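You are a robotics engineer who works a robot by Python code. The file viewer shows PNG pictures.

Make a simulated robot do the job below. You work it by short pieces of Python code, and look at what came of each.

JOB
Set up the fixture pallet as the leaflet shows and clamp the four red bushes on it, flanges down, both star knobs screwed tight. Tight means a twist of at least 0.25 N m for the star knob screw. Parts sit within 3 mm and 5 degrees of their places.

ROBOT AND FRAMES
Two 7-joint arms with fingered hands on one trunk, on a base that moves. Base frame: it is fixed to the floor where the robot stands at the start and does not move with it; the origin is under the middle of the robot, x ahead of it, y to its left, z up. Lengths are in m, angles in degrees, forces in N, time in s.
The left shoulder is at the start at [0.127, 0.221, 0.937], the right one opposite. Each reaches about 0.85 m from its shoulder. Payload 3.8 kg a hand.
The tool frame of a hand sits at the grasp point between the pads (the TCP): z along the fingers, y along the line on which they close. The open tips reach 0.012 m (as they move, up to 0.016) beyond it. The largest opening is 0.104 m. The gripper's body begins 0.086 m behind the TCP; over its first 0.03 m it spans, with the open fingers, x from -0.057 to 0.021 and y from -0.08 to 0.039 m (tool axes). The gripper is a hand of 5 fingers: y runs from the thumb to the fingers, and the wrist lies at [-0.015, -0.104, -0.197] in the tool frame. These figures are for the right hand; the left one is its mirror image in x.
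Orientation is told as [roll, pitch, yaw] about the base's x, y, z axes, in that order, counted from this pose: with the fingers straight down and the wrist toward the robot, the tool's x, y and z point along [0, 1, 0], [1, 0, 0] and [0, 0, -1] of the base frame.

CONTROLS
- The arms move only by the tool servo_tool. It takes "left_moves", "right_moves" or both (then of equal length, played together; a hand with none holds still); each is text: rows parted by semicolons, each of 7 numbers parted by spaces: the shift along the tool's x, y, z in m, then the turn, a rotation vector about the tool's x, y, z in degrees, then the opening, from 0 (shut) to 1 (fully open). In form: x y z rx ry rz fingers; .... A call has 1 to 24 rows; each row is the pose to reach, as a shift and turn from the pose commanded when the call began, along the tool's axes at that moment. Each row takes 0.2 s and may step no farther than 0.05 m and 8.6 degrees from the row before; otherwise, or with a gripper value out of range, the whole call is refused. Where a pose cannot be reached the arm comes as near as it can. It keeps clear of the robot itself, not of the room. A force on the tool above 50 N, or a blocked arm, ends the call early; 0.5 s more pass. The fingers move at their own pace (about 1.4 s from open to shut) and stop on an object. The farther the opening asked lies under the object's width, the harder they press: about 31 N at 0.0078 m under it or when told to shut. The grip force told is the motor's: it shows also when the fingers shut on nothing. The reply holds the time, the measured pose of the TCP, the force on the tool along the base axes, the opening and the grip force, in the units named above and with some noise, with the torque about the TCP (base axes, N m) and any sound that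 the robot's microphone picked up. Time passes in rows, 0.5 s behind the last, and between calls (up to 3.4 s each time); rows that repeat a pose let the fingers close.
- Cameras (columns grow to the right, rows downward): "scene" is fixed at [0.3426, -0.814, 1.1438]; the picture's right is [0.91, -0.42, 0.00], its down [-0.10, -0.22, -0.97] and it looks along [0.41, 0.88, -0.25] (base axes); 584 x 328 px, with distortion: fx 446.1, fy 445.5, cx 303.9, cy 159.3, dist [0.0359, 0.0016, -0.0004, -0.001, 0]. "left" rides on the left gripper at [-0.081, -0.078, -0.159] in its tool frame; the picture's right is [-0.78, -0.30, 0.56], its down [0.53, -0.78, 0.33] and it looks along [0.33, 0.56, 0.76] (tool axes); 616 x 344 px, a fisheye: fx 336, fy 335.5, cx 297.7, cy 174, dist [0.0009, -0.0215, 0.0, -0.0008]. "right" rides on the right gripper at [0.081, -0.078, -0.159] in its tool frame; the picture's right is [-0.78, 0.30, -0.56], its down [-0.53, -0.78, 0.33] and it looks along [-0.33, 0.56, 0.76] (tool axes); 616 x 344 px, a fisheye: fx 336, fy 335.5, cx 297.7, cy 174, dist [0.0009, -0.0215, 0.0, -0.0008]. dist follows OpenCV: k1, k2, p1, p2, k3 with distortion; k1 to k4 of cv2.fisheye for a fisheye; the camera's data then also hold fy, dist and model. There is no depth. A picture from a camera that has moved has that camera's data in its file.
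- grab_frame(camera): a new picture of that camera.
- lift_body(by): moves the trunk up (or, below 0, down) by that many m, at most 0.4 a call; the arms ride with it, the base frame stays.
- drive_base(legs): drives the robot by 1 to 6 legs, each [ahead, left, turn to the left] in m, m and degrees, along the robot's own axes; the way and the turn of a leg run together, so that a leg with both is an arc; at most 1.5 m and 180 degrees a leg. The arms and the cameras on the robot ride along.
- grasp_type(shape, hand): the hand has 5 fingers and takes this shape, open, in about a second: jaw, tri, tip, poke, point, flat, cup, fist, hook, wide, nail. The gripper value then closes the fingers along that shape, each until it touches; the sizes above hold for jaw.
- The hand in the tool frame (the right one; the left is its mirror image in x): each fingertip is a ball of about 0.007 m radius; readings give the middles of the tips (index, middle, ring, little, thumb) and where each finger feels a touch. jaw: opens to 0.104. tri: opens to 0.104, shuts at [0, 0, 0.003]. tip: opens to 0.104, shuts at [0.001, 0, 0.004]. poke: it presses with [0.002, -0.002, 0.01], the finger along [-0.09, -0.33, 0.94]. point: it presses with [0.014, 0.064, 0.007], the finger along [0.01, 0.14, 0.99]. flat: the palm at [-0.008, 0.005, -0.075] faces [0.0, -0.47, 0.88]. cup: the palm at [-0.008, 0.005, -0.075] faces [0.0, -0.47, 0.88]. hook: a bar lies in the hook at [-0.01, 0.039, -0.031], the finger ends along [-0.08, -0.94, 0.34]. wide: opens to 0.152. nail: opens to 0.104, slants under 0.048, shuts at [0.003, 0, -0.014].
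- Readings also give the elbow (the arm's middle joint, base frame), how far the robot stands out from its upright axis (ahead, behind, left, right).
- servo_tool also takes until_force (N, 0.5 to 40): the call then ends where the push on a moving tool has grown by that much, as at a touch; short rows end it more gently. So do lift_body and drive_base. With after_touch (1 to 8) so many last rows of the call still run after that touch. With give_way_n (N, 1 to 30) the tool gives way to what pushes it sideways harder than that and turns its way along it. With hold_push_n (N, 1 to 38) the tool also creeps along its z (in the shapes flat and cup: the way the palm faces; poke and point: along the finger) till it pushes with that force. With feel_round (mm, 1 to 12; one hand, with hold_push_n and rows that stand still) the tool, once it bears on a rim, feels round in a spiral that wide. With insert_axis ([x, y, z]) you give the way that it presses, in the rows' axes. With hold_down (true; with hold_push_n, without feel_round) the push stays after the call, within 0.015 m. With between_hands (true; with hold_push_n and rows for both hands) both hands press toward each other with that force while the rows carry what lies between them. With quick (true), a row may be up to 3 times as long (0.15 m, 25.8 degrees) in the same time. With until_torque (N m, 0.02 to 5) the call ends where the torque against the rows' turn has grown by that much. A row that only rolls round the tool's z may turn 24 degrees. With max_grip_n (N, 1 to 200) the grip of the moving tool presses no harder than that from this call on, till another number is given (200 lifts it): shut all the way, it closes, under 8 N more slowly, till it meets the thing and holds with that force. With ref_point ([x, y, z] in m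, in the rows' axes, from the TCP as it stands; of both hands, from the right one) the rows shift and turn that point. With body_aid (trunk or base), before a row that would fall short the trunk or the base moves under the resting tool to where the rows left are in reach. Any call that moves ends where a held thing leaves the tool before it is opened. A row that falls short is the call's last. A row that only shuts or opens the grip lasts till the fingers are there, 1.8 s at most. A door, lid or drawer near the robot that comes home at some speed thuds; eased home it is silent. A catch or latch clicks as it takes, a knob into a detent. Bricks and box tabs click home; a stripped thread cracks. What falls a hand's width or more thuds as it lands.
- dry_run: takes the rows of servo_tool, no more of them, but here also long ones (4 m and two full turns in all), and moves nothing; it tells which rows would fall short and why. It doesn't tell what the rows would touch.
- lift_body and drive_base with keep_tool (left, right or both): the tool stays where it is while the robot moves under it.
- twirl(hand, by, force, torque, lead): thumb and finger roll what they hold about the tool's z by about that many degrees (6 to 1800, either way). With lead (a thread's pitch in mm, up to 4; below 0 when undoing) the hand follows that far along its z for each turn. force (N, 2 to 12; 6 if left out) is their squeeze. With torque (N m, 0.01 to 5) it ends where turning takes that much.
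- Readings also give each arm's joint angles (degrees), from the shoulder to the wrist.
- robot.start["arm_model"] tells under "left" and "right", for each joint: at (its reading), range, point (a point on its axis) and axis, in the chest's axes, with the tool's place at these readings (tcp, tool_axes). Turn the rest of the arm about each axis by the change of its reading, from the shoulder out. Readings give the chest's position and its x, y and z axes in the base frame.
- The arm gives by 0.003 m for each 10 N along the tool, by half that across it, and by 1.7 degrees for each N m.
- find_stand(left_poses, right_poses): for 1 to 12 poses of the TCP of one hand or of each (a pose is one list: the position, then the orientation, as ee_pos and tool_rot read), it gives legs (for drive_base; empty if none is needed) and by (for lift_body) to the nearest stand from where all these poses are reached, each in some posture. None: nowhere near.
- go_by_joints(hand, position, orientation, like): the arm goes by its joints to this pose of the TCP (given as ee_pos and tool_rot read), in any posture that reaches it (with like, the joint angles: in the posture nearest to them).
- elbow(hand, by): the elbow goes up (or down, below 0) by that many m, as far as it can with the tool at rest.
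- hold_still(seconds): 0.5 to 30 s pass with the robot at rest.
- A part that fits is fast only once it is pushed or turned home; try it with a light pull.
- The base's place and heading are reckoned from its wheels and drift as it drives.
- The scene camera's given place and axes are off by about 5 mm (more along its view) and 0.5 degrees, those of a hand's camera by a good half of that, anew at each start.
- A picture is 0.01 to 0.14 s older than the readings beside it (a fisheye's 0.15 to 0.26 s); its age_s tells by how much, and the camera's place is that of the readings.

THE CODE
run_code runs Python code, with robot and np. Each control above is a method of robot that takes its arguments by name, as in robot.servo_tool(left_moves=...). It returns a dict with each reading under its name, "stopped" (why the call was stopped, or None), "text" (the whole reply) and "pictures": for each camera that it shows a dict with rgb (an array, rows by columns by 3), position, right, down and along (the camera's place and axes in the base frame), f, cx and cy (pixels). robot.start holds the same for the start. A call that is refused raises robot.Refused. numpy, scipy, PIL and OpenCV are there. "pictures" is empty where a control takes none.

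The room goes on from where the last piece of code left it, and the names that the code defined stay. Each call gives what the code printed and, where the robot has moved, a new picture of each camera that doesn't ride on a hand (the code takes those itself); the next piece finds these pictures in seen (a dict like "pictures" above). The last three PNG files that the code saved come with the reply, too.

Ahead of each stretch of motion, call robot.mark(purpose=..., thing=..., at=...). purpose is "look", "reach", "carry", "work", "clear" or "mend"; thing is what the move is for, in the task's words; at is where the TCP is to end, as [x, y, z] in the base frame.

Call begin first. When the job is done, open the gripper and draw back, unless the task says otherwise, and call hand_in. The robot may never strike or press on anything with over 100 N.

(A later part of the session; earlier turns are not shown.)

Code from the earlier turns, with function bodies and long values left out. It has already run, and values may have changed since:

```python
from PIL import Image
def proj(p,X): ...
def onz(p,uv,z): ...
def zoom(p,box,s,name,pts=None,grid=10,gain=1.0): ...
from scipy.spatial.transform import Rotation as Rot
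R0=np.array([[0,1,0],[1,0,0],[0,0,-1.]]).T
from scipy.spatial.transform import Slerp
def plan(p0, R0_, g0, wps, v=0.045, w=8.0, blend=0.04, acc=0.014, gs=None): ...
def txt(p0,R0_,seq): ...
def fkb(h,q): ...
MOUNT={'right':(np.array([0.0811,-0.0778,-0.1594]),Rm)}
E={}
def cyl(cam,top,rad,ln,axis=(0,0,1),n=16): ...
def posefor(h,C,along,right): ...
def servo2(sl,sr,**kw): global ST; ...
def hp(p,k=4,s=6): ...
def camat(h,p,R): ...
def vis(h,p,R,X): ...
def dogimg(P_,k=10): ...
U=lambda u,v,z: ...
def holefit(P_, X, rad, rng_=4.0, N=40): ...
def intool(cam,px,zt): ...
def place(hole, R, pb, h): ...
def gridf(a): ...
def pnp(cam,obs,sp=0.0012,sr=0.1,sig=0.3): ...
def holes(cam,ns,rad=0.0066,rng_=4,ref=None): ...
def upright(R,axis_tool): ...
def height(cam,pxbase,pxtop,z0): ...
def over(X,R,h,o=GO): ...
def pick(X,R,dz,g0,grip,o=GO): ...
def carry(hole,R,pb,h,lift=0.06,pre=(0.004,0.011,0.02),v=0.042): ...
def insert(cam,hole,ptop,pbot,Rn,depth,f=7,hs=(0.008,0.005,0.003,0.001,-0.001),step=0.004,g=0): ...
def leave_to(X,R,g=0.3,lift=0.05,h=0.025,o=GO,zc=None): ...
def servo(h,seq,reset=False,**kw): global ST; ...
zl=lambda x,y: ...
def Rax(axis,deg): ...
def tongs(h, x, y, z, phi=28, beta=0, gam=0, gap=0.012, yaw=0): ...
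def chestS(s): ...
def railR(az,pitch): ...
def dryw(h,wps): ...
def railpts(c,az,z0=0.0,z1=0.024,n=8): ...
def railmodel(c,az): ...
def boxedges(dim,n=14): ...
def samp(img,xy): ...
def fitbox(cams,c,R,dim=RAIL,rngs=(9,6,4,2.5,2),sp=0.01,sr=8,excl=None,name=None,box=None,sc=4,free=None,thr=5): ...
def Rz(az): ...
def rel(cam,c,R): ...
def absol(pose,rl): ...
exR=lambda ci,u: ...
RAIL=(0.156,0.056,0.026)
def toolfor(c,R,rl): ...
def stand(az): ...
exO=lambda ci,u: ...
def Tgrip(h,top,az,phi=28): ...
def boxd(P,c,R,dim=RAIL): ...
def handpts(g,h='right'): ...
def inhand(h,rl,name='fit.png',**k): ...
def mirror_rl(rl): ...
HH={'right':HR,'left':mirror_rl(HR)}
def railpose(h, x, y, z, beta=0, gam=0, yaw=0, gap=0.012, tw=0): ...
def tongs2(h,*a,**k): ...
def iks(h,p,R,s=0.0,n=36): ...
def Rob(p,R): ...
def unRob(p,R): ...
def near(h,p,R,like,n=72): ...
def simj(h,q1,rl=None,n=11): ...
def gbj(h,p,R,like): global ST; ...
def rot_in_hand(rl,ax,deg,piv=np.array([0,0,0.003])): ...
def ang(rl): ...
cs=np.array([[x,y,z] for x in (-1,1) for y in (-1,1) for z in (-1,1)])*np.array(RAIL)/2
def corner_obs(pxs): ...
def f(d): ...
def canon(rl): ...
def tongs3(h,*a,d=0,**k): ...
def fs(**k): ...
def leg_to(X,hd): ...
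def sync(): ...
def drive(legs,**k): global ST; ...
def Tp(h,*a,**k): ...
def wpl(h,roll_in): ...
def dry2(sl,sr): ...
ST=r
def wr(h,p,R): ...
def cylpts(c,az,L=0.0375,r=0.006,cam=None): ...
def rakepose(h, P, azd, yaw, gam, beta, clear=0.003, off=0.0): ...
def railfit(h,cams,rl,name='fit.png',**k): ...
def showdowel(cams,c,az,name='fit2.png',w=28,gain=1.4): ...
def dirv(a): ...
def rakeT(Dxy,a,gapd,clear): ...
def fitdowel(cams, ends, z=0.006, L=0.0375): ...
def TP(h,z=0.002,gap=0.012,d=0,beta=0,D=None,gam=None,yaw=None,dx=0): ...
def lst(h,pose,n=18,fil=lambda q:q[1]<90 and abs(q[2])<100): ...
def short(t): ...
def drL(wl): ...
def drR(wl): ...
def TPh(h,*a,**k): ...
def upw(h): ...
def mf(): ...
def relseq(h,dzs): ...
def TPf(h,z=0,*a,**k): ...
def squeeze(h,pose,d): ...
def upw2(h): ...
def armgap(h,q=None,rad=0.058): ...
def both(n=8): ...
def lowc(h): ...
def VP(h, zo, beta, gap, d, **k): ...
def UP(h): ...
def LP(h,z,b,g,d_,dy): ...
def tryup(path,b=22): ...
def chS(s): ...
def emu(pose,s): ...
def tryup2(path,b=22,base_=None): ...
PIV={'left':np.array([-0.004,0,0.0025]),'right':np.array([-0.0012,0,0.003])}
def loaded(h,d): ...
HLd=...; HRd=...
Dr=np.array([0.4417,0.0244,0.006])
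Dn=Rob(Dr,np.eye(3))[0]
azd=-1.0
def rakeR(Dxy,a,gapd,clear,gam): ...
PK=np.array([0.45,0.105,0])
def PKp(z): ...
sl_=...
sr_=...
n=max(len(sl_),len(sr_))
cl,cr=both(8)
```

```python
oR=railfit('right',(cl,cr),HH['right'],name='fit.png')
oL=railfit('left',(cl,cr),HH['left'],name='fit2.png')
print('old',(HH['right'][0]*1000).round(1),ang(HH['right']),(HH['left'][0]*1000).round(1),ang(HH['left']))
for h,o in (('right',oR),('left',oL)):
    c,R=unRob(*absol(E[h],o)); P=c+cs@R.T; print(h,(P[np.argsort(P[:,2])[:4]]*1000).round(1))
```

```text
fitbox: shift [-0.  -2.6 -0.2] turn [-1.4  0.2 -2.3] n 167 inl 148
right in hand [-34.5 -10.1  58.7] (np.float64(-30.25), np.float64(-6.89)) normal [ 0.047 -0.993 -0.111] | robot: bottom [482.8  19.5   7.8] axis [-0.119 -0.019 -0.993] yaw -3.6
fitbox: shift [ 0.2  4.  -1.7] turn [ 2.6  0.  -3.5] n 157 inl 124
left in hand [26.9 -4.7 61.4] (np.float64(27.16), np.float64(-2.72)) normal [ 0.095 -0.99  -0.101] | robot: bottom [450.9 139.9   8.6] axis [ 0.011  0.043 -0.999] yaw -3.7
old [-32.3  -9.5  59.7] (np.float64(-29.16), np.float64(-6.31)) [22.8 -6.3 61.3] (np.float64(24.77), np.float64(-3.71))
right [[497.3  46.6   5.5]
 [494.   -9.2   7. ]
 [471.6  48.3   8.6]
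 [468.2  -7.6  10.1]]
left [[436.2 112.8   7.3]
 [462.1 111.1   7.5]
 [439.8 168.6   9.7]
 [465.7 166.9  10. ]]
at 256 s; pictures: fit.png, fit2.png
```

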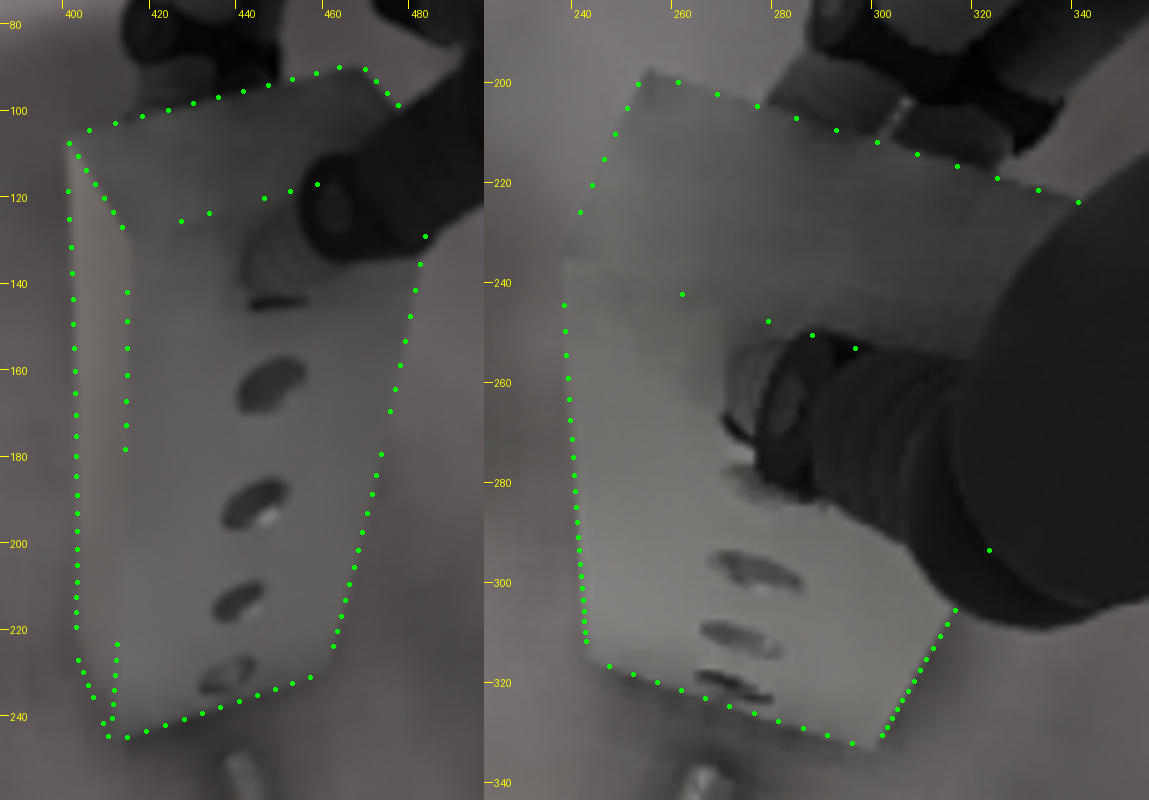

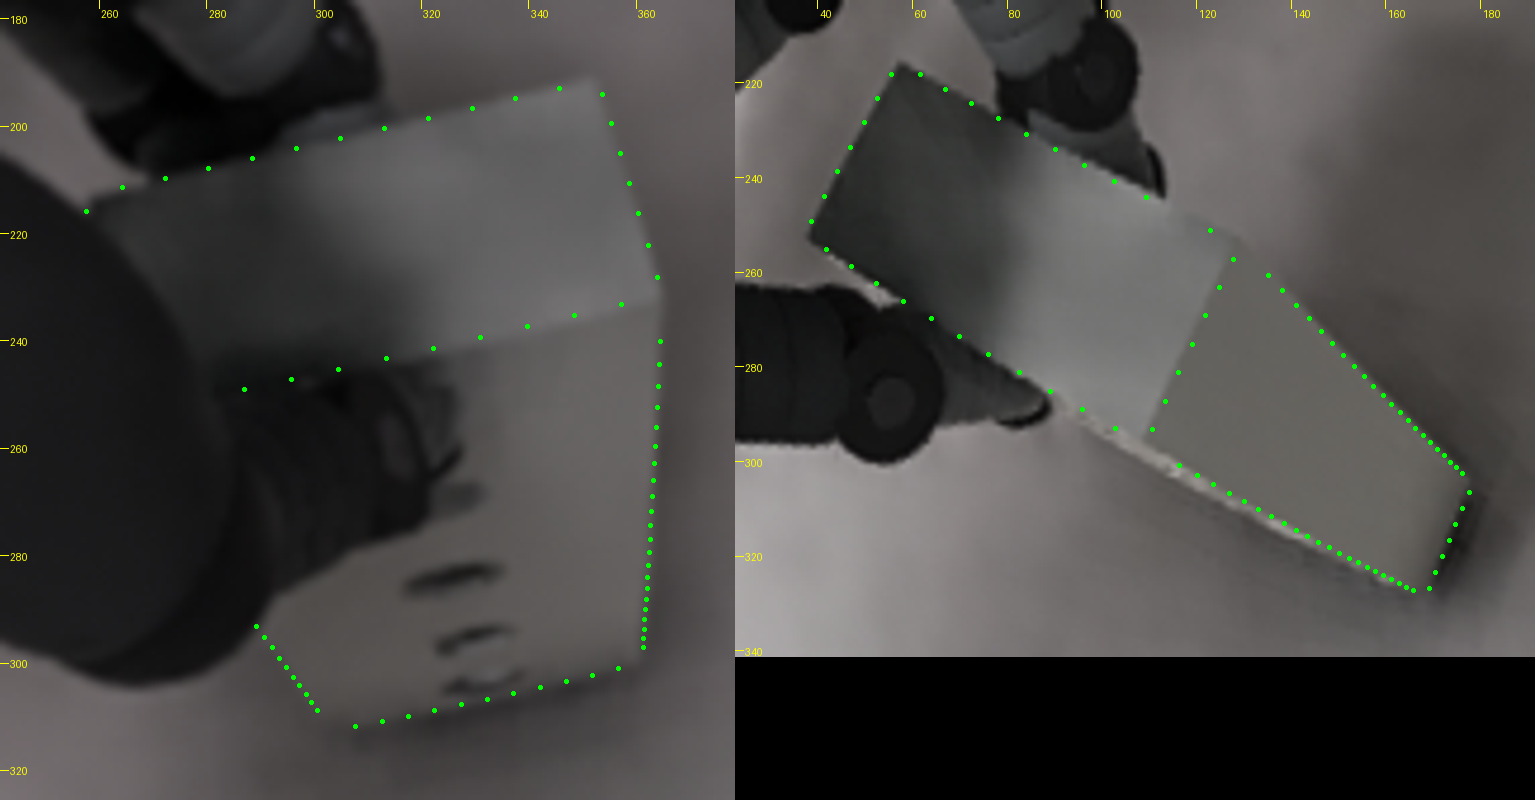

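```python
HH['right']=oR; HH['left']=oL
def rakeseq(x0,x1,y0,a,g0,g1,n,clear=0.002):
    out=[]
    for k in range(1,n+1):
        t=k/n; x=x0+(x1-x0)*t; D=np.array([x,y0+(x-x0)*np.tan(np.radians(a))])
        p,R=rakeR(D,a,0,clear+(0.003*max(0,1-k/3)),g0+(g1-g0)*t); out.append((p,R,0.0))
    return out
for x1,g1 in ((0.345,-6),(0.335,-6),(0.33,-8),(0.32,-10),(0.31,-10)):
    s=rakeseq(0.451,x1,0.0235,-1.5,-6.5,g1,23)
    pr,Rr=unRob(*s[-1][:2]); print(x1,g1,wr('right',pr,Rr), max(wr('right',*unRob(*q[:2]))[1] for q in s))
    print(robot.dry_run(right_moves=txt(*E['right'],s))['text'].split('\n')[0][:400])
```

```text
0.345 -6 (array([ 0.2824, -0.0823,  0.3106]), np.float64(0.5898629765246003)) 0.6175043928128927
right hand would fall short: row 22, 23 (row 22: the arm would meet the robot's body; short by 0.005 m and 0.0 degrees; no clear posture reaches the last pose from here; it does with the base 0.0 m ahead and 0.1 to the left; it does with the tool turned by [-13.0, 6.0, 5.0] degrees about the base axes; with body_aid the robot looks for a place from which the rows are in reach)
0.335 -6 (array([ 0.2724, -0.0821,  0.3106]), np.float64(0.587844499773143)) 0.6173440760207455
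right hand would fall short: row 20, 21, 22, 23 (row 20: the arm would meet the robot's body; short by 0.004 m and 0.0 degrees; no clear posture reaches the last pose from here; it does with the base 0.0 m ahead and 0.1 to the left; it does with the tool turned by [-13.0, 6.0, 5.0] degrees about the base axes; with body_aid the robot looks for a place from which the rows are in reach)
0.33 -8 (array([ 0.2781, -0.0822,  0.314 ]), np.float64(0.5857006883853902)) 0.6172965347767269
right hand would fall short: row 22, 23 (row 22: the arm would meet the robot's body; short by 0.008 m and 0.0 degrees; no clear posture reaches the last pose from here; it does with the base 0.0 m ahead and 0.1 to the left; it does with the tool turned by [-13.0, 6.0, 6.0] degrees about the base axes; with body_aid the robot looks for a place from which the rows are in reach)
0.32 -10 (array([ 0.2789, -0.0822,  0.3171]), np.float64(0.5829497147418783)) 0.617169587916379
right hand would fall short: row 22, 23 (row 22: the arm would meet the robot's body; short by 0.004 m and 0.0 degrees; no clear posture reaches the last pose from here; it does with the base 0.0 m ahead and 0.1 to the left; it does with the tool turned by [-14.0, -4.0, 1.0] degrees about the base axes; with body_aid the robot looks for a place from which the rows are in reach)
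0.31 -10 (array([ 0.2689, -0.082 ,  0.3171]), np.float64(0.5809671880970728)) 0.6170092945795138
right hand would fall short: row 20, 21, 22, 23 (row 20: the arm would meet the robot's body; short by 0.003 m and 0.0 degrees; no clear posture reaches the last pose from here; it does with the base 0.0 m ahead and 0.1 to the left; it does with the tool turned by [-12.0, 6.0, 6.0] degrees about the base axes; with body_aid the robot looks for a place from which the rows are in reach)
at 256 s; pictures: scene
```

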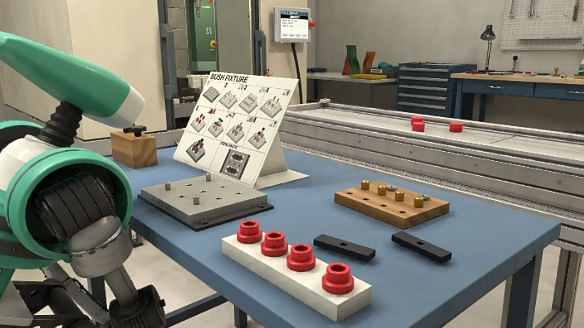

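```python
sr_=rakeseq(0.451,0.331,0.0235,-1.5,-6.5,-11.3,22)
pL,RL_=Rob(*toolfor(*railpose('left',0.451,0.106,0.002,0,0,-3.7),HH['left']))
p0,R0l=E['left']; sl=Slerp([0,1],Rot.from_matrix([R0l,RL_]))
sl_=[(p0+(pL-p0)*min(1,k/6),sl(min(1,k/6)).as_matrix(),0.0) for k in range(1,23)]
if dry2(sl_,sr_):
    robot.mark(purpose='mend',thing='dropped steel dowel',at=[float(x) for x in sr_[-1][0]])
    r=servo2(sl_+[sl_[-1]]*2,sr_+[sr_[-1]]*2)
    print(armgap('left'),armgap('right'))
    cl,cr=both(8)
    Image.fromarray(np.hstack([cl['rgb'],cr['rgb']]).astype(np.uint8)).resize((1848,516)).save('both.png')
```

```text
every row is in reach
t 261.0 left [0.486  0.4685 0.1462] [-27.2, -2.7, 21.2] F [0.3, 0.3, -2.1] T [-0.01, 0.01, 0.01] gap 0.0172 grip 28.4 q [39.4, 26.2, -68.0, 48.4, 68.4, 17.3, 15.0] stopped: None
    left_mean force: [-0.08, 0.06, -2.18]
    left_touch: [[-0.0105, 0.0103, 0.0008], [0.0085, 0.0123, 0.0022], -, -, [-0.0003, -0.0146, -0.0004]]
    left joints allow a turn about the tool's z of: [30.0, 0.0]
    right joints allow a turn about the tool's z of: [0.0, 0.0]
t 261.0 right [0.4629 0.3347 0.1464] [30.1, 4.4, 15.2] F [1.2, 0.2, -2.6] T [0.01, -0.06, -0.01] gap 0.0155 grip 27.8 q [29.2, 7.0, -52.1, 49.3, 100.5, 10.0, -37.4] stopped: None
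    right_mean force: [-0.24, 0.16, -2.41]
    right_touch: [[0.0077, 0.0127, 0.0035], [-0.0106, 0.0085, 0.0024], -, -, [0.0016, -0.0163, 0.0025]]
    left joints allow a turn about the tool's z of: [30.0, 0.0]
    right joints allow a turn about the tool's z of: [0.0, 0.0]
0.042 0.061
at 261 s; pictures: scene, both.png
```

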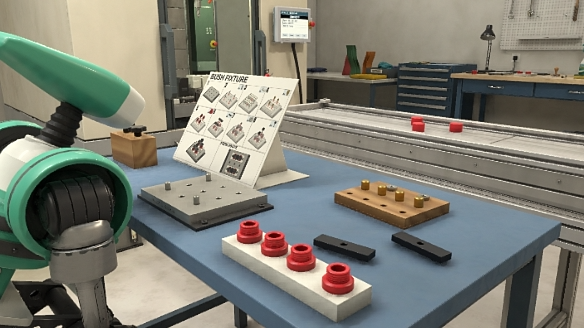

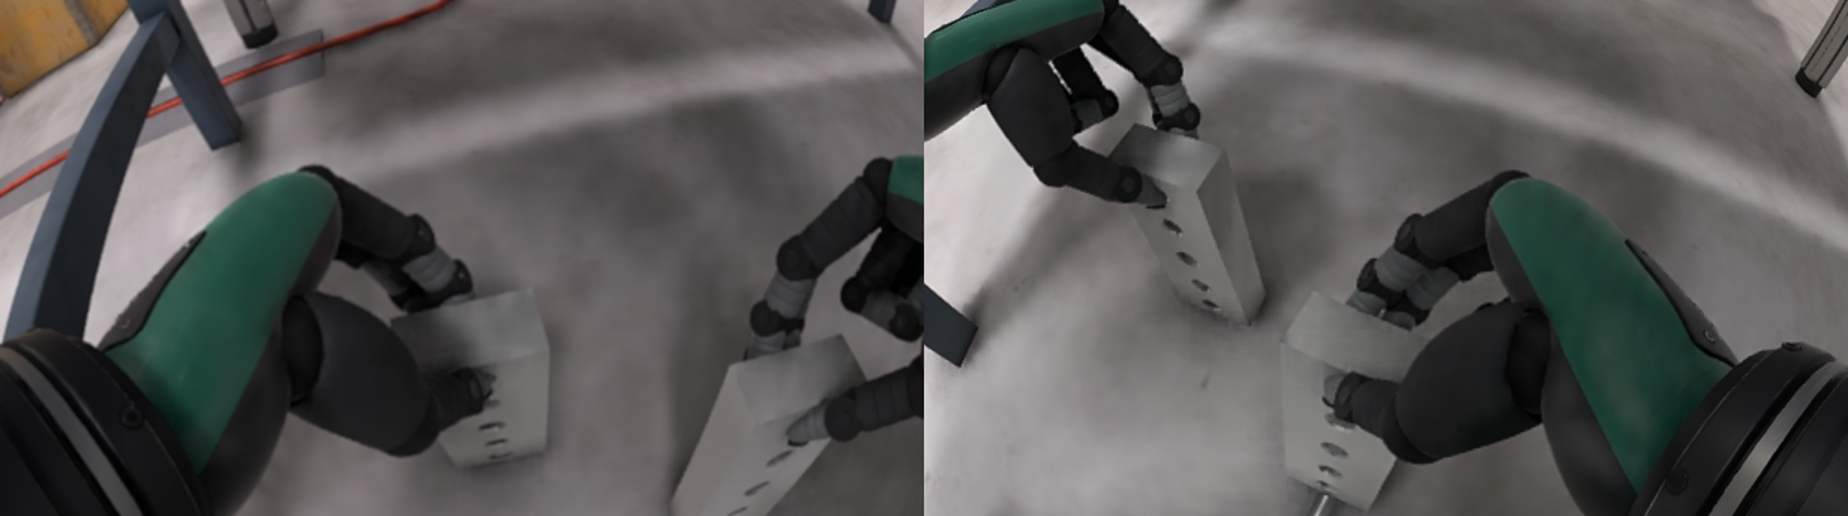

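```python
oL=railfit('left',(cl,cr),HH['left'],name='fit.png')
oR=railfit('right',(cl,cr),HH['right'],name='fit2.png')
for h,o in (('right',oR),('left',oL)):
    c,R=unRob(*absol(E[h],o)); P=c+cs@R.T; print(h,(P[np.argsort(P[:,2])[:4]]*1000).round(1))
zoom(cr,(240,305,300,344),14,'z.png',gain=1.3)
for px in [(268,331),(261,343)]: print(unRob(onz(cr,px,0.006)[0],np.eye(3))[0].round(4))
```

```text
fitbox: shift [ 0.6 -1.3  1.2] turn [-0.5 -0.5 -1.4] n 186 inl 152
left in hand [25.1 -4.6 61. ] (np.float64(26.56), np.float64(-2.46)) normal [ 0.119 -0.987 -0.107] | robot: bottom [454.3 139.3   2.3] axis [ 0.008 -0.011 -1.   ] yaw -5.0
fitbox: shift [-3.3 -0.8  1.6] turn [-2.7  1.2 -9.1] n 144 inl 95
right in hand [-33.8 -13.6  57.6] (np.float64(-30.63), np.float64(-8.8)) normal [ 0.204 -0.977 -0.055] | robot: bottom [358.1  26.4   4.4] axis [-0.226  0.003 -0.974] yaw -11.0
right [[375.6  51.5   0.4]
 [365.4  -3.6   2.6]
 [350.7  56.3   6.2]
 [340.5   1.3   8.4]]
left [[443.8 168.3   1.9]
 [469.7 166.1   2.2]
 [438.9 112.6   2.5]
 [464.8 110.3   2.7]]
[0.3443 0.0284 0.006 ]
[0.3313 0.0313 0.006 ]
at 261 s; pictures: fit.png, fit2.png, z.png
```

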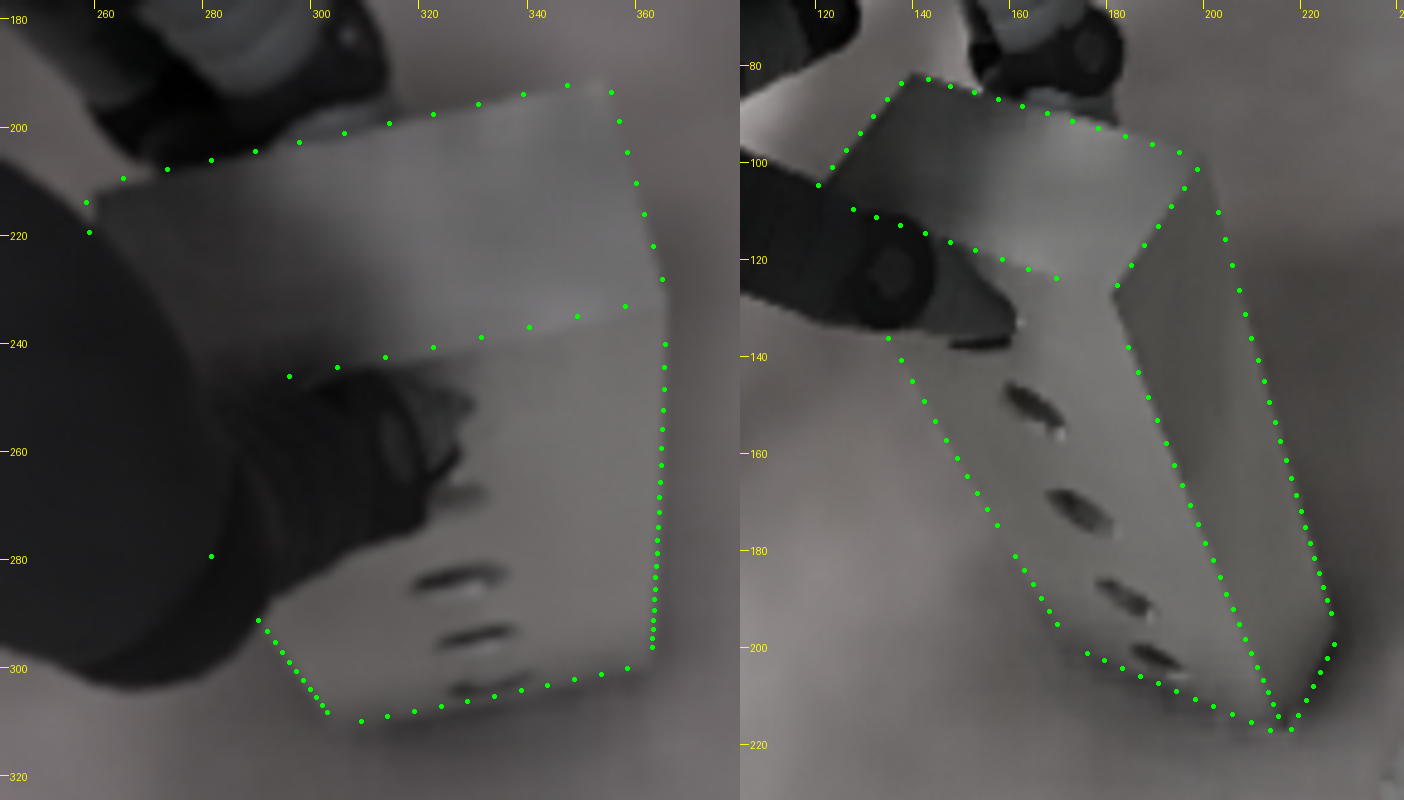

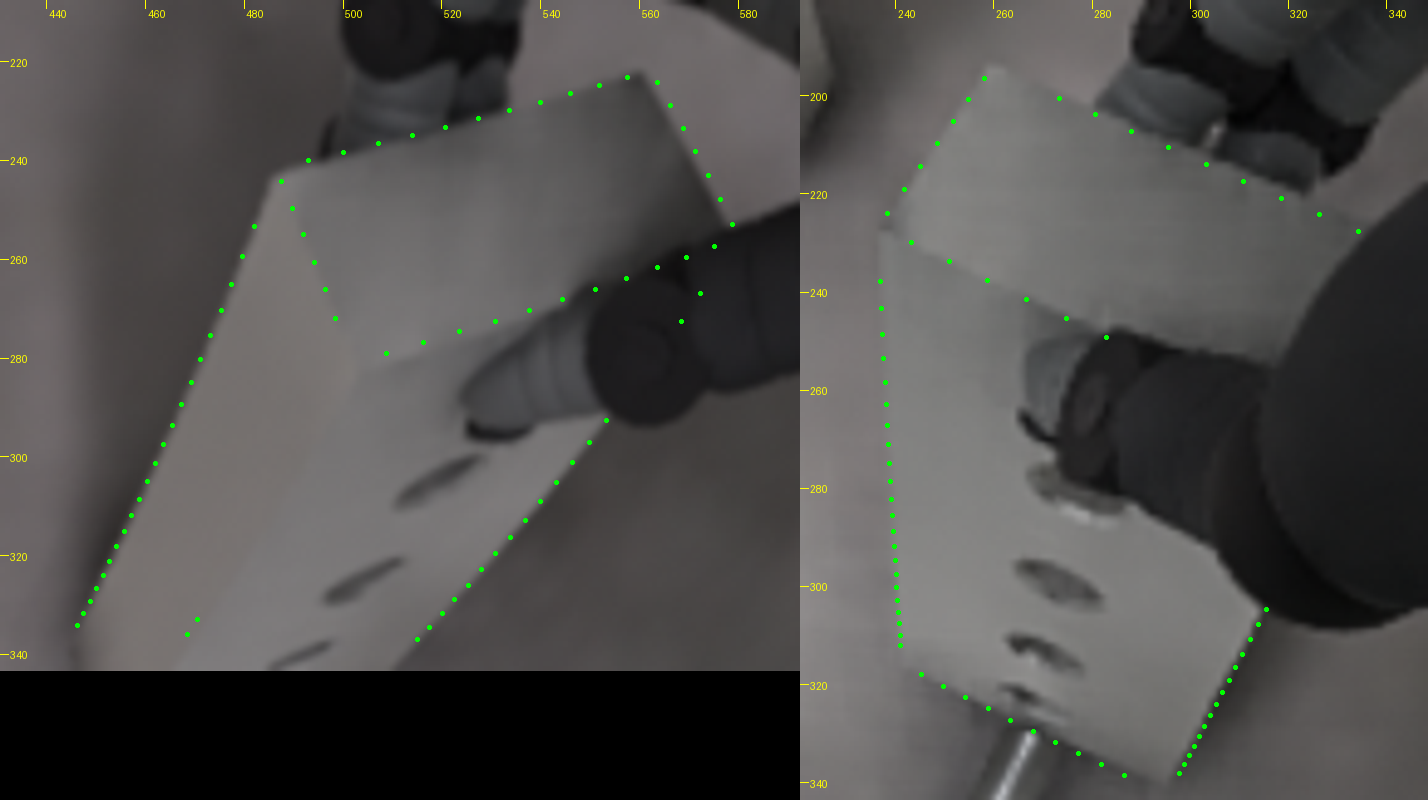

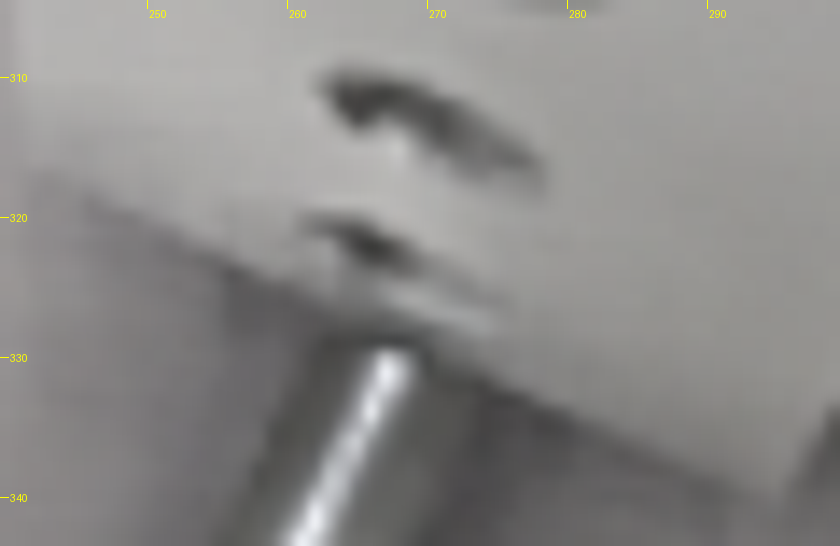

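```python
HH['left']=oL; HH['right']=oR
p0,R0l=E['left']
robot.mark(purpose='mend',thing='white rail (stand it on the floor to free the hand)',at=[float(x) for x in p0-[0,0,0.003]])
seq=[(p0-np.array([0,0,0.001*k]),R0l,0.0) for k in range(1,7)]
r=servo('left',seq,until_force=2.5)
print(mf())
cl,cr=both(8)
oL=railfit('left',(cl,cr),HH['left'],name='fit.png')
c,R=unRob(*absol(E['left'],oL)); P=c+cs@R.T; print((P[np.argsort(P[:,2])[:4]]*1000).round(1))
print(r['left_fingertips'],r['left_touch'])
```

```text
t 262.4 left [0.4883 0.4683 0.143 ] [-27.1, -2.7, 21.2] F [0.5, -1.3, -1.2] T [0.05, 0.01, -0.01] gap 0.0172 grip 27.5 q [40.1, 25.5, -69.0, 46.9, 67.7, 17.7, 16.5] stopped: stopped in row 5 (left hand): the force on the tool changed by as much as was asked; the commanded pose now lies on the row's line, as far along as the tool got
    left_touch: [[-0.0106, 0.0114, 0.0007], [0.0097, 0.0119, 0.0029], -, -, [0.0, -0.0144, -0.0005]]
    left joints allow a turn about the tool's z of: [30.0, 0.0]
    stopped in row 5 (left hand): the force on the tool changed by as much as was asked; the commanded pose now lies on the row's line, as far along as the tool got
    meas-aim mm [2.8 0.3 2.8] deg [ 0.03  0.19 -0.05] meas-chain None
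[array([nan, nan, nan]), array([nan, nan, nan])]
fitbox: shift [-1.6  0.1  1.3] turn [0.4 0.4 0.8] n 182 inl 144
left in hand [25.1 -6.  59.5] (np.float64(27.07), np.float64(-2.71)) normal [ 0.104 -0.989 -0.106] | robot: bottom [454.7 138.8   1. ] axis [ 0.003 -0.001 -1.   ] yaw -4.3
[[443.8 167.7   0.9]
 [439.6 111.8   1. ]
 [469.7 165.7   1. ]
 [465.6 109.9   1.1]]
[[-0.0086, 0.0114, 0.0038], [0.0093, 0.0156, 0.0031], [0.0258, -0.0056, -0.065], [0.0366, -0.0063, -0.0706], [-0.001, -0.0157, 0.002]] [[-0.0106, 0.0114, 0.0007], [0.0097, 0.0119, 0.0029], None, None, [0.0, -0.0144, -0.0005]]
at 262 s; pictures: scene, fit.png
```

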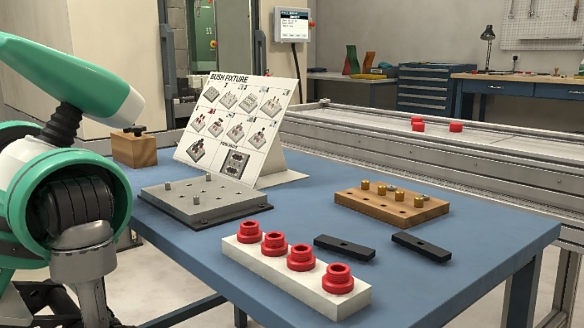

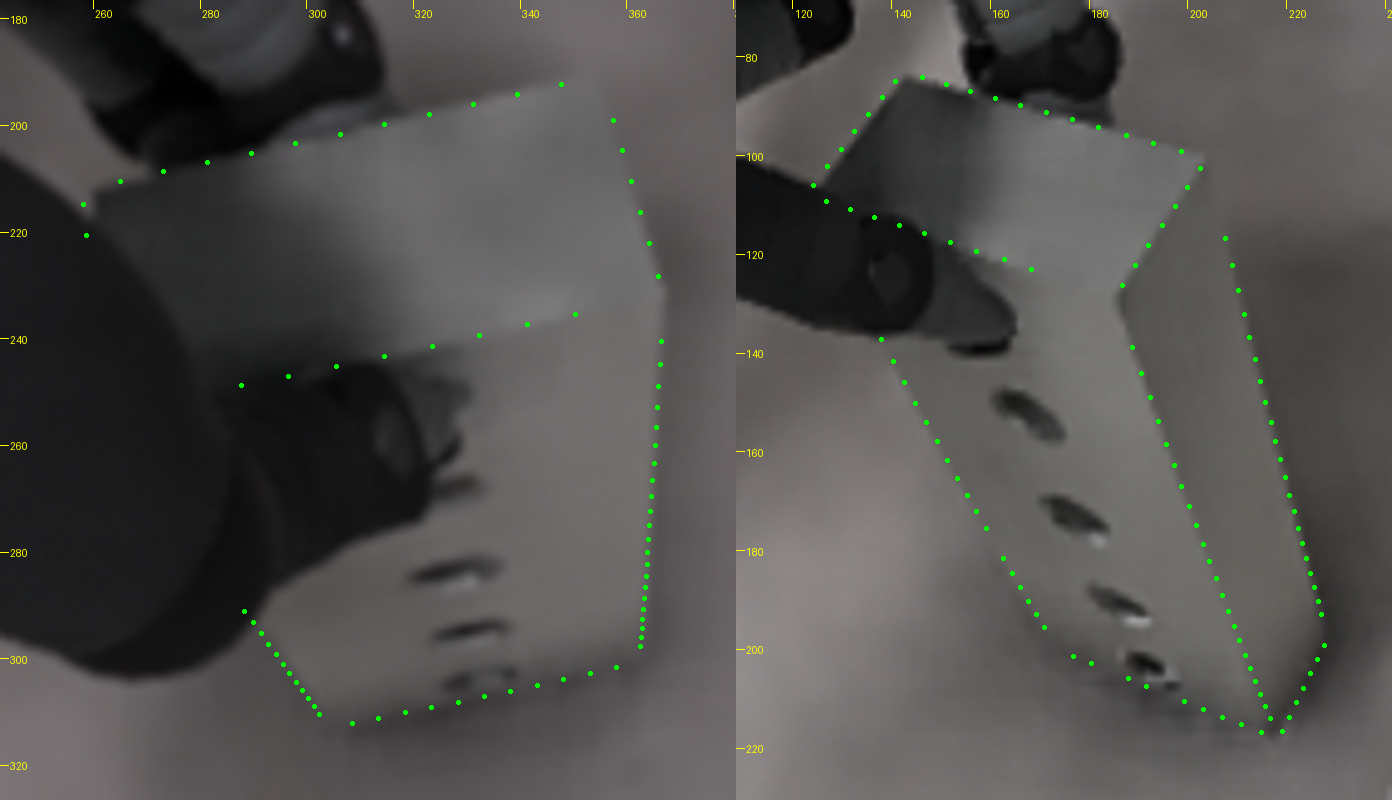

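```python
HH['left']=oL
RA=absol(E['left'],oL); RA=(RA[0]-np.array([0,0,0.001]),RA[1]); gripA=E['left']
p0,R0l=E['left']
robot.mark(purpose='mend',thing='white rail (let go to free the hand)',at=[float(x) for x in p0])
seq=[(p0+np.array([0,0,dz]),R0l,g) for dz,g in ((0,0.17),(0.0003,0.23),(0.0008,0.30),(0.001,0.42),(0.001,0.55),(0.001,0.58))]
r=servo('left',seq)
cl,cr=both(8)
c,R=fitbox([cl,cr],*RA,dim=RAIL,name='fit.png'); RA=(c,R)
c,R=unRob(c,R); P=c+cs@R.T; print((P[np.argsort(P[:,2])[:4]]*1000).round(1))
print(r['left_fingertips'],r['left_touch'])
```

```text
t 265.2 left [0.487  0.4681 0.145 ] [-27.2, -2.7, 21.2] F [-0.1, -0.2, -0.1] T [-0.03, 0.01, 0.0] gap 0.0593 grip 0.2 q [40.0, 25.7, -68.8, 47.3, 67.8, 17.6, 16.3] stopped: None
    left_mean force: [0.01, 0.34, -0.2]
    left joints allow a turn about the tool's z of: [30.0, 0.0]
    meas-aim mm [-1.2  1.3  0.4] deg [-0.13  0.15 -0.05] meas-chain [-1.2  1.3  0.4]
fitbox: shift [-0.1  1.2 -1.2] turn [ 0.1  0.2 -0.9] n 180 inl 158
[[439.2 113.3  -1.2]
 [465.1 111.   -1.2]
 [444.3 169.1  -1.1]
 [470.2 166.8  -1.1]]
Traceback (most recent call last):
  File "code166", line 10, in <module>
    print(r['left_fingertips'],r['left_touch'])
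                               ~^^^^^^^^^^^^^^
KeyError: 'left_touch'
at 265 s; pictures: scene, fit.png
```

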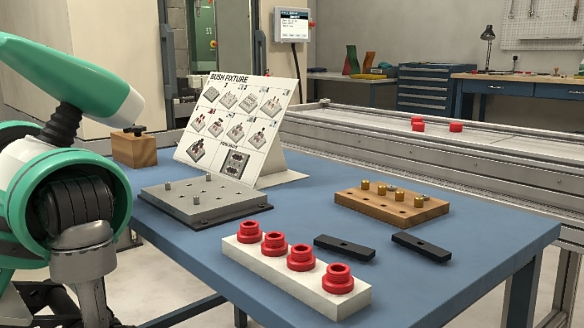

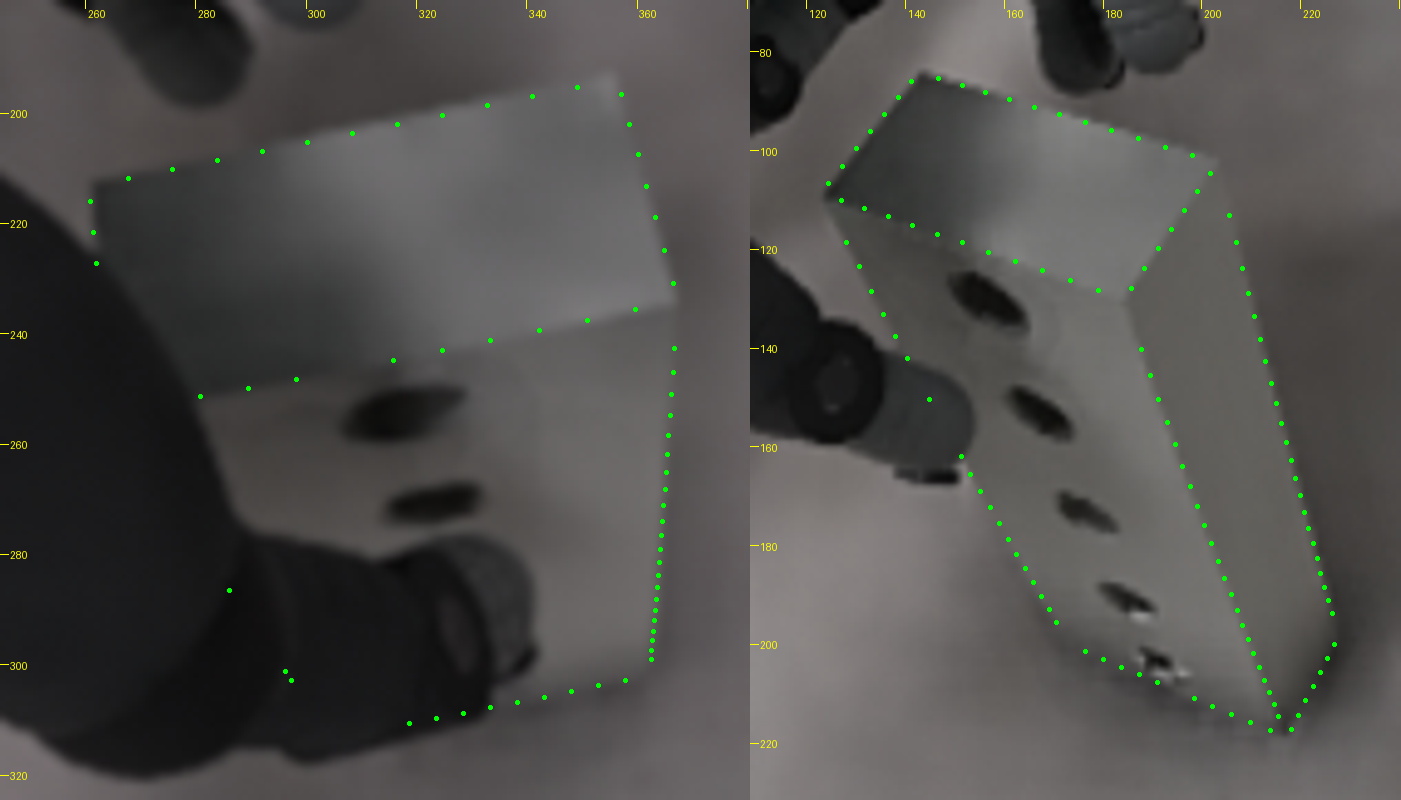

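```python
def cigR(theta,yaw,roll=0): return Rz(yaw)@Rax([1,0,0],roll)@Rax([0,1,0],theta)@R0
GAP=np.array([0.0,0.106,-0.02])
def cig(P,theta,yaw,gp=None,roll=0):
    R=cigR(theta,yaw,roll); return Rob(np.array(P)-R@(GAP if gp is None else gp),R)
p0,R0l=E['left']
pa=p0-R0l[:,2]*0.058
ph,Rh=cig([0.345,0.205,0.10],36,-12)
pm=Rob(np.array([0.39,0.19,0.215]),np.eye(3))[0]; Rm=Slerp([0,1],Rot.from_matrix([R0l,Rh]))(0.3).as_matrix()
sl_=plan(p0,R0l,0.58,[(pa,R0l,0.58),(pm,Rm,0.7),(ph,Rh,1.0)],blend=0.02)
pr0,Rr0=E['right']; fw=Rob(np.array([1.,0,0]),np.eye(3))[1][:,0]
sr_=plan(pr0,Rr0,0,[(pr0+fw*0.012+[0,0,0.004],None,0),(pr0+fw*0.03+[0,0,0.04],Rax(np.cross([0,0,1],fw),-6)@Rr0,0)],v=0.012,acc=0.005,blend=0.01)
print(len(sl_),len(sr_)); dry2(sl_,sr_)
for p,R,g in sl_:
    P=p+handpts(g,'left')@R.T; d=np.array([np.linalg.norm(np.maximum(np.abs(RA[1].T@(x-RA[0]))-np.array(RAIL)/2,0)) for x in P])
    pr,Rr=unRob(p,R); print(pr.round(3),np.round(wr('left',pr,Rr)[0],3),round(wr('left',pr,Rr)[1],3),'gap to rail',round(d.min()-0.008,3))
```

```text
11 6
every row is in reach
[0.456 0.151 0.156] [0.336 0.247 0.319] 0.579 gap to rail 0.015
[0.454 0.162 0.178] [0.334 0.258 0.341] 0.559 gap to rail 0.02
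[0.439 0.176 0.2  ] [0.328 0.269 0.371] 0.529 gap to rail 0.035
[0.411 0.184 0.209] [0.321 0.27  0.395] 0.505 gap to rail 0.041
[0.383 0.192 0.21 ] [0.314 0.269 0.409] 0.489 gap to rail 0.044
[0.355 0.199 0.198] [0.308 0.265 0.406] 0.489 gap to rail 0.048
[0.328 0.206 0.185] [0.302 0.259 0.4  ] 0.493 gap to rail 0.067
[0.301 0.212 0.171] [0.296 0.251 0.391] 0.499 gap to rail 0.089
[0.275 0.219 0.159] [0.29  0.243 0.381] 0.507 gap to rail 0.107
[0.258 0.223 0.15 ] [0.286 0.237 0.372] 0.514 gap to rail 0.118
[0.25  0.225 0.146] [0.283 0.233 0.367] 0.518 gap to rail 0.125
at 265 s; pictures: scene
```

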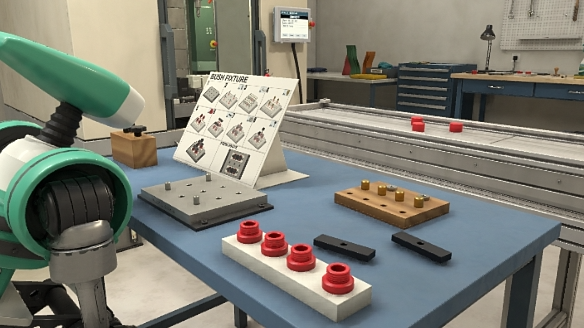

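```python
def RP(x,y,z): return Rob(np.array([x,y,z],float),np.eye(3))[0]
pa=RP(0.454,0.138,0.188)
ph,Rh=cig([0.35,0.185,0.085],35,-12)
pm=RP(0.39,0.15,0.195); Rm=Slerp([0,1],Rot.from_matrix([R0l,Rh]))(0.3).as_matrix()
sl_=plan(p0,R0l,0.58,[(pa,R0l,0.58),(pm,Rm,0.7),(ph,Rh,1.0)],blend=0.02)
print(len(sl_),len(sr_)); ok=dry2(sl_,sr_)
for p,R,g in sl_:
    P=p+handpts(g,'left')@R.T; d=np.array([np.linalg.norm(np.maximum(np.abs(RA[1].T@(x-RA[0]))-np.array(RAIL)/2,0)) for x in P])
    pr,Rr=unRob(p,R); print(pr.round(3),np.round(wr('left',pr,Rr)[0],3),round(wr('left',pr,Rr)[1],3),'gap to rail',round(d.min()-0.008,3))
pp,RR_,P_=fkb('left',ST['left_joint angles']); print([unRob(x,np.eye(3))[0].round(3) for x in P_])
```

```text
10 6
every row is in reach
[0.456 0.143 0.158] [0.336 0.239 0.321] 0.577 gap to rail 0.015
[0.45  0.14  0.183] [0.33  0.235 0.346] 0.552 gap to rail 0.021
[0.425 0.143 0.191] [0.325 0.233 0.37 ] 0.527 gap to rail 0.02
[0.394 0.15  0.193] [0.316 0.231 0.386] 0.509 gap to rail 0.019
[0.365 0.16  0.183] [0.309 0.23  0.388] 0.505 gap to rail 0.029
[0.336 0.172 0.169] [0.303 0.228 0.383] 0.508 gap to rail 0.052
[0.307 0.184 0.155] [0.297 0.225 0.375] 0.514 gap to rail 0.075
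[0.281 0.195 0.142] [0.291 0.22  0.364] 0.523 gap to rail 0.094
[0.263 0.202 0.134] [0.286 0.216 0.356] 0.53 gap to rail 0.108
[0.254 0.205 0.129] [0.284 0.214 0.351] 0.534 gap to rail 0.115
[array([0.154, 0.151, 0.872]), array([0.154, 0.22 , 0.872]), array([0.167, 0.258, 0.794]), array([0.209, 0.322, 0.602]), array([0.247, 0.314, 0.5  ]), array([0.338, 0.241, 0.31 ]), array([0.374, 0.224, 0.272])]
at 265 s; pictures: scene
```

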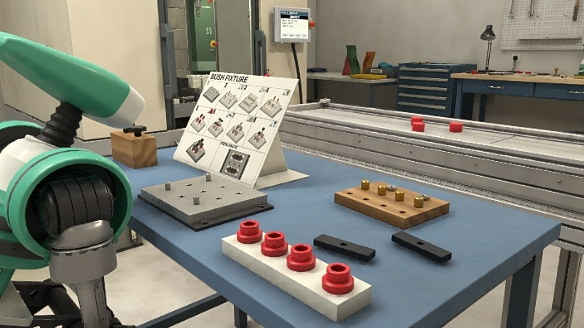

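```python
Dn=RP(0.327,0.032,0.006); azw=-12+17.4
robot.mark(purpose='mend',thing='dropped steel dowel',at=[float(x) for x in sl_[-1][0]])
r=servo2(sl_,sr_)
cl,cr=both(4)
Image.fromarray(np.hstack([cl['rgb'],cr['rgb']]).astype(np.uint8)).resize((1848,516)).save('both.png')
print(ST['right_touch'], armgap('left'),armgap('right'))
```

```text
t 267.9 left [0.2854 0.4655 0.1345] [-0.9, 33.3, 6.1] F [0.7, 0.5, 0.5] T [0.0, 0.01, -0.01] gap 0.0997 grip 0.0 q [7.6, 12.8, -16.5, 74.3, 6.9, -44.9, 5.0] stopped: None
    left hand out of reach, approached as far as the arm can: row 10 (row 10: the arm would meet the robot's body; short by 0.01 m and 2.0 degrees)
    left joints allow a turn about the tool's z of: [60.0, 0.0]
    right joints allow a turn about the tool's z of: [30.0, 0.0]
t 267.9 right [0.4913 0.3438 0.1875] [30.7, -1.4, 15.2] F [0.4, -0.1, -2.7] T [0.04, 0.0, -0.01] gap 0.0151 grip 27.5 q [29.7, 13.0, -56.6, 61.0, 112.3, 15.6, -46.9] stopped: None
    left hand out of reach, approached as far as the arm can: row 10 (row 10: the arm would meet the robot's body; short by 0.01 m and 2.0 degrees)
    right_touch: [[0.0087, 0.0115, 0.0036], [-0.0112, 0.0105, 0.0042], -, -, [-0.0028, -0.0151, 0.0015]]
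    left joints allow a turn about the tool's z of: [60.0, 0.0]
    right joints allow a turn about the tool's z of: [30.0, 0.0]
[[0.0087, 0.0115, 0.0036], [-0.0112, 0.0105, 0.0042], None, None, [-0.0028, -0.0151, 0.0015]] 0.08 0.062
at 268 s; pictures: scene, both.png
```

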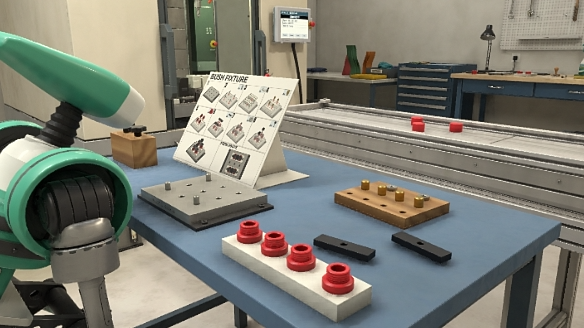

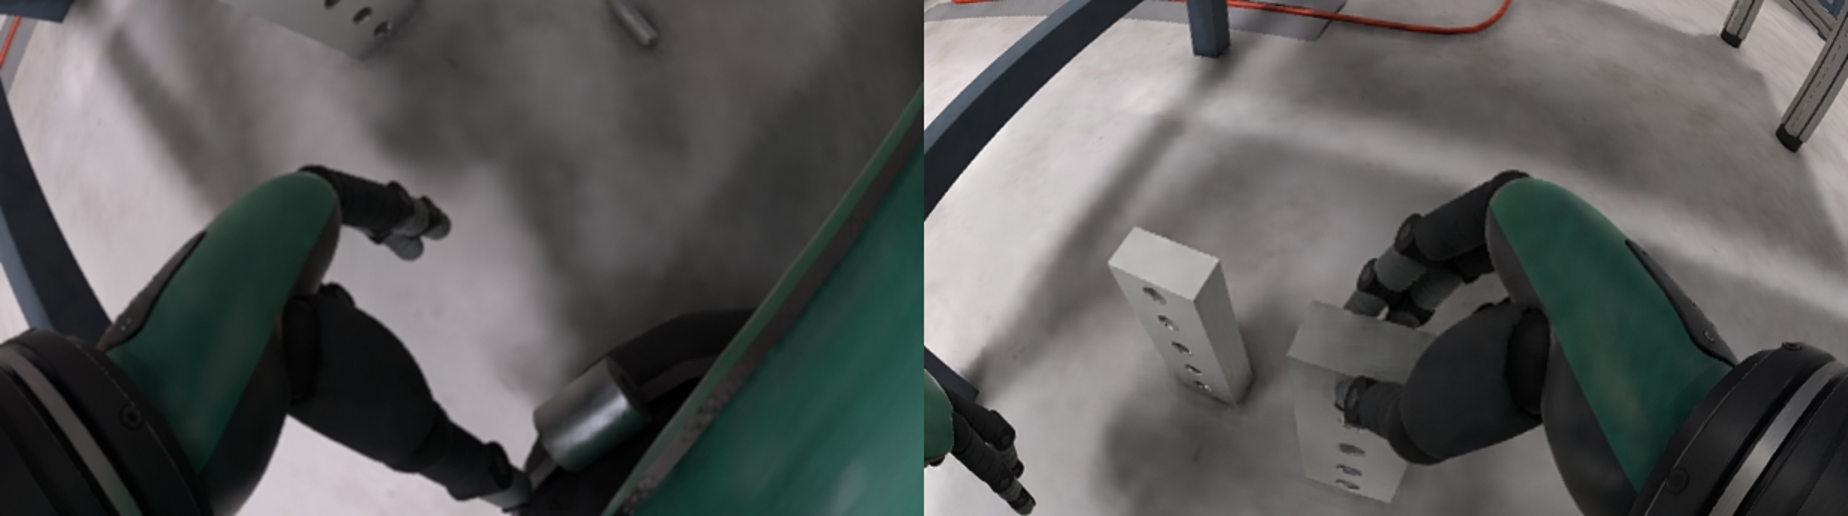

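```python
c,az,L=fitdowel([cl],[[(431,24),(410,-3)]]); print(unRob(c,np.eye(3))[0],az-17.4,L)
zoom(cl,(385,0,460,50),10,'z.png',gain=1.4,pts=proj(cl,cylpts(Dn,azw)))
r=drive([[0.0,-0.16,0.0]])
r=robot.grasp_type(shape='flat',hand='left'); ST=r; sync(); print(r['text'])
cl,cr=both(8)
Image.fromarray(np.hstack([cl['rgb'],cr['rgb']]).astype(np.uint8)).resize((1848,516)).save('both.png')
```

```text
[[array([0.3112, 0.0328, 0.006 ]), array([0.3427, 0.0258, 0.006 ])]]
[0.327  0.0293 0.006 ] -12.551919595568371 0.032296522961242635
t 269.4 [0.1403, 0.045, 17.3] [0.1473 0.0015 0.    ] None F [0.2, -0.3, 0.5] [1.4, 0.0, -2.7] out [0.474, 0.387, 0.343, 0.343]
time_s: 270.3
left_ee_pos: [0.3313, 0.3147, 0.1348]
left_tool_rot: [-1.0, 33.3, 6.1]
left_force: [0.8, 0.0, -0.8]
left_ft_torque: [0.0, -0.04, -0.02]
left_finger_gap: 0.0001
left_gripper_force: 0.0
left_shape: flat
left_fingertips: [[-0.0103, 0.091, -0.0176], [0.0098, 0.1048, -0.017], [0.0318, 0.0901, -0.0175], [0.0543, 0.07, -0.0301], [-0.0464, 0.0524, -0.0456]]
left_joint angles: [7.6, 12.8, -16.5, 74.1, 7.1, -44.7, 4.9]
left_elbow: [0.1219, 0.3252, 0.5947]
right_ee_pos: [0.5382, 0.1947, 0.1881]
right_tool_rot: [30.7, -1.5, 15.2]
right_force: [1.1, 0.1, -2.3]
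right_ft_torque: [0.02, 0.01, -0.01]
right_finger_gap: 0.0151
right_gripper_force: 28.1
right_shape: tri
right_fingertips: [[0.0063, 0.0161, 0.0033], [-0.0088, 0.0127, 0.0034], [-0.0261, -0.0037, -0.0659], [-0.0369, -0.0051, -0.0719], [-0.0012, -0.0148, 0.0035]]
right_touch: [[0.0078, 0.0113, 0.0042], [-0.0111, 0.0098, 0.0036], -, -, [-0.0011, -0.0156, 0.0023]]
right_joint angles: [29.7, 13.1, -56.7, 61.2, 112.8, 15.7, -47.3]
right_elbow: [0.3781, -0.1614, 0.5809]
trunk travel left (down, up): [-0.001, 0.455]
robot x, y, heading: [0.1403, 0.0448, 17.3]
stands out: [0.474, 0.387, 0.342, 0.343]
chest position: [0.2563, 0.0784, 0.8917]
chest axes: [[0.8207, 0.2553, -0.5111], [-0.297, 0.9549, 0.0], [0.488, 0.1518, 0.8595]]
at 270 s; pictures: scene, z.png, both.png
```

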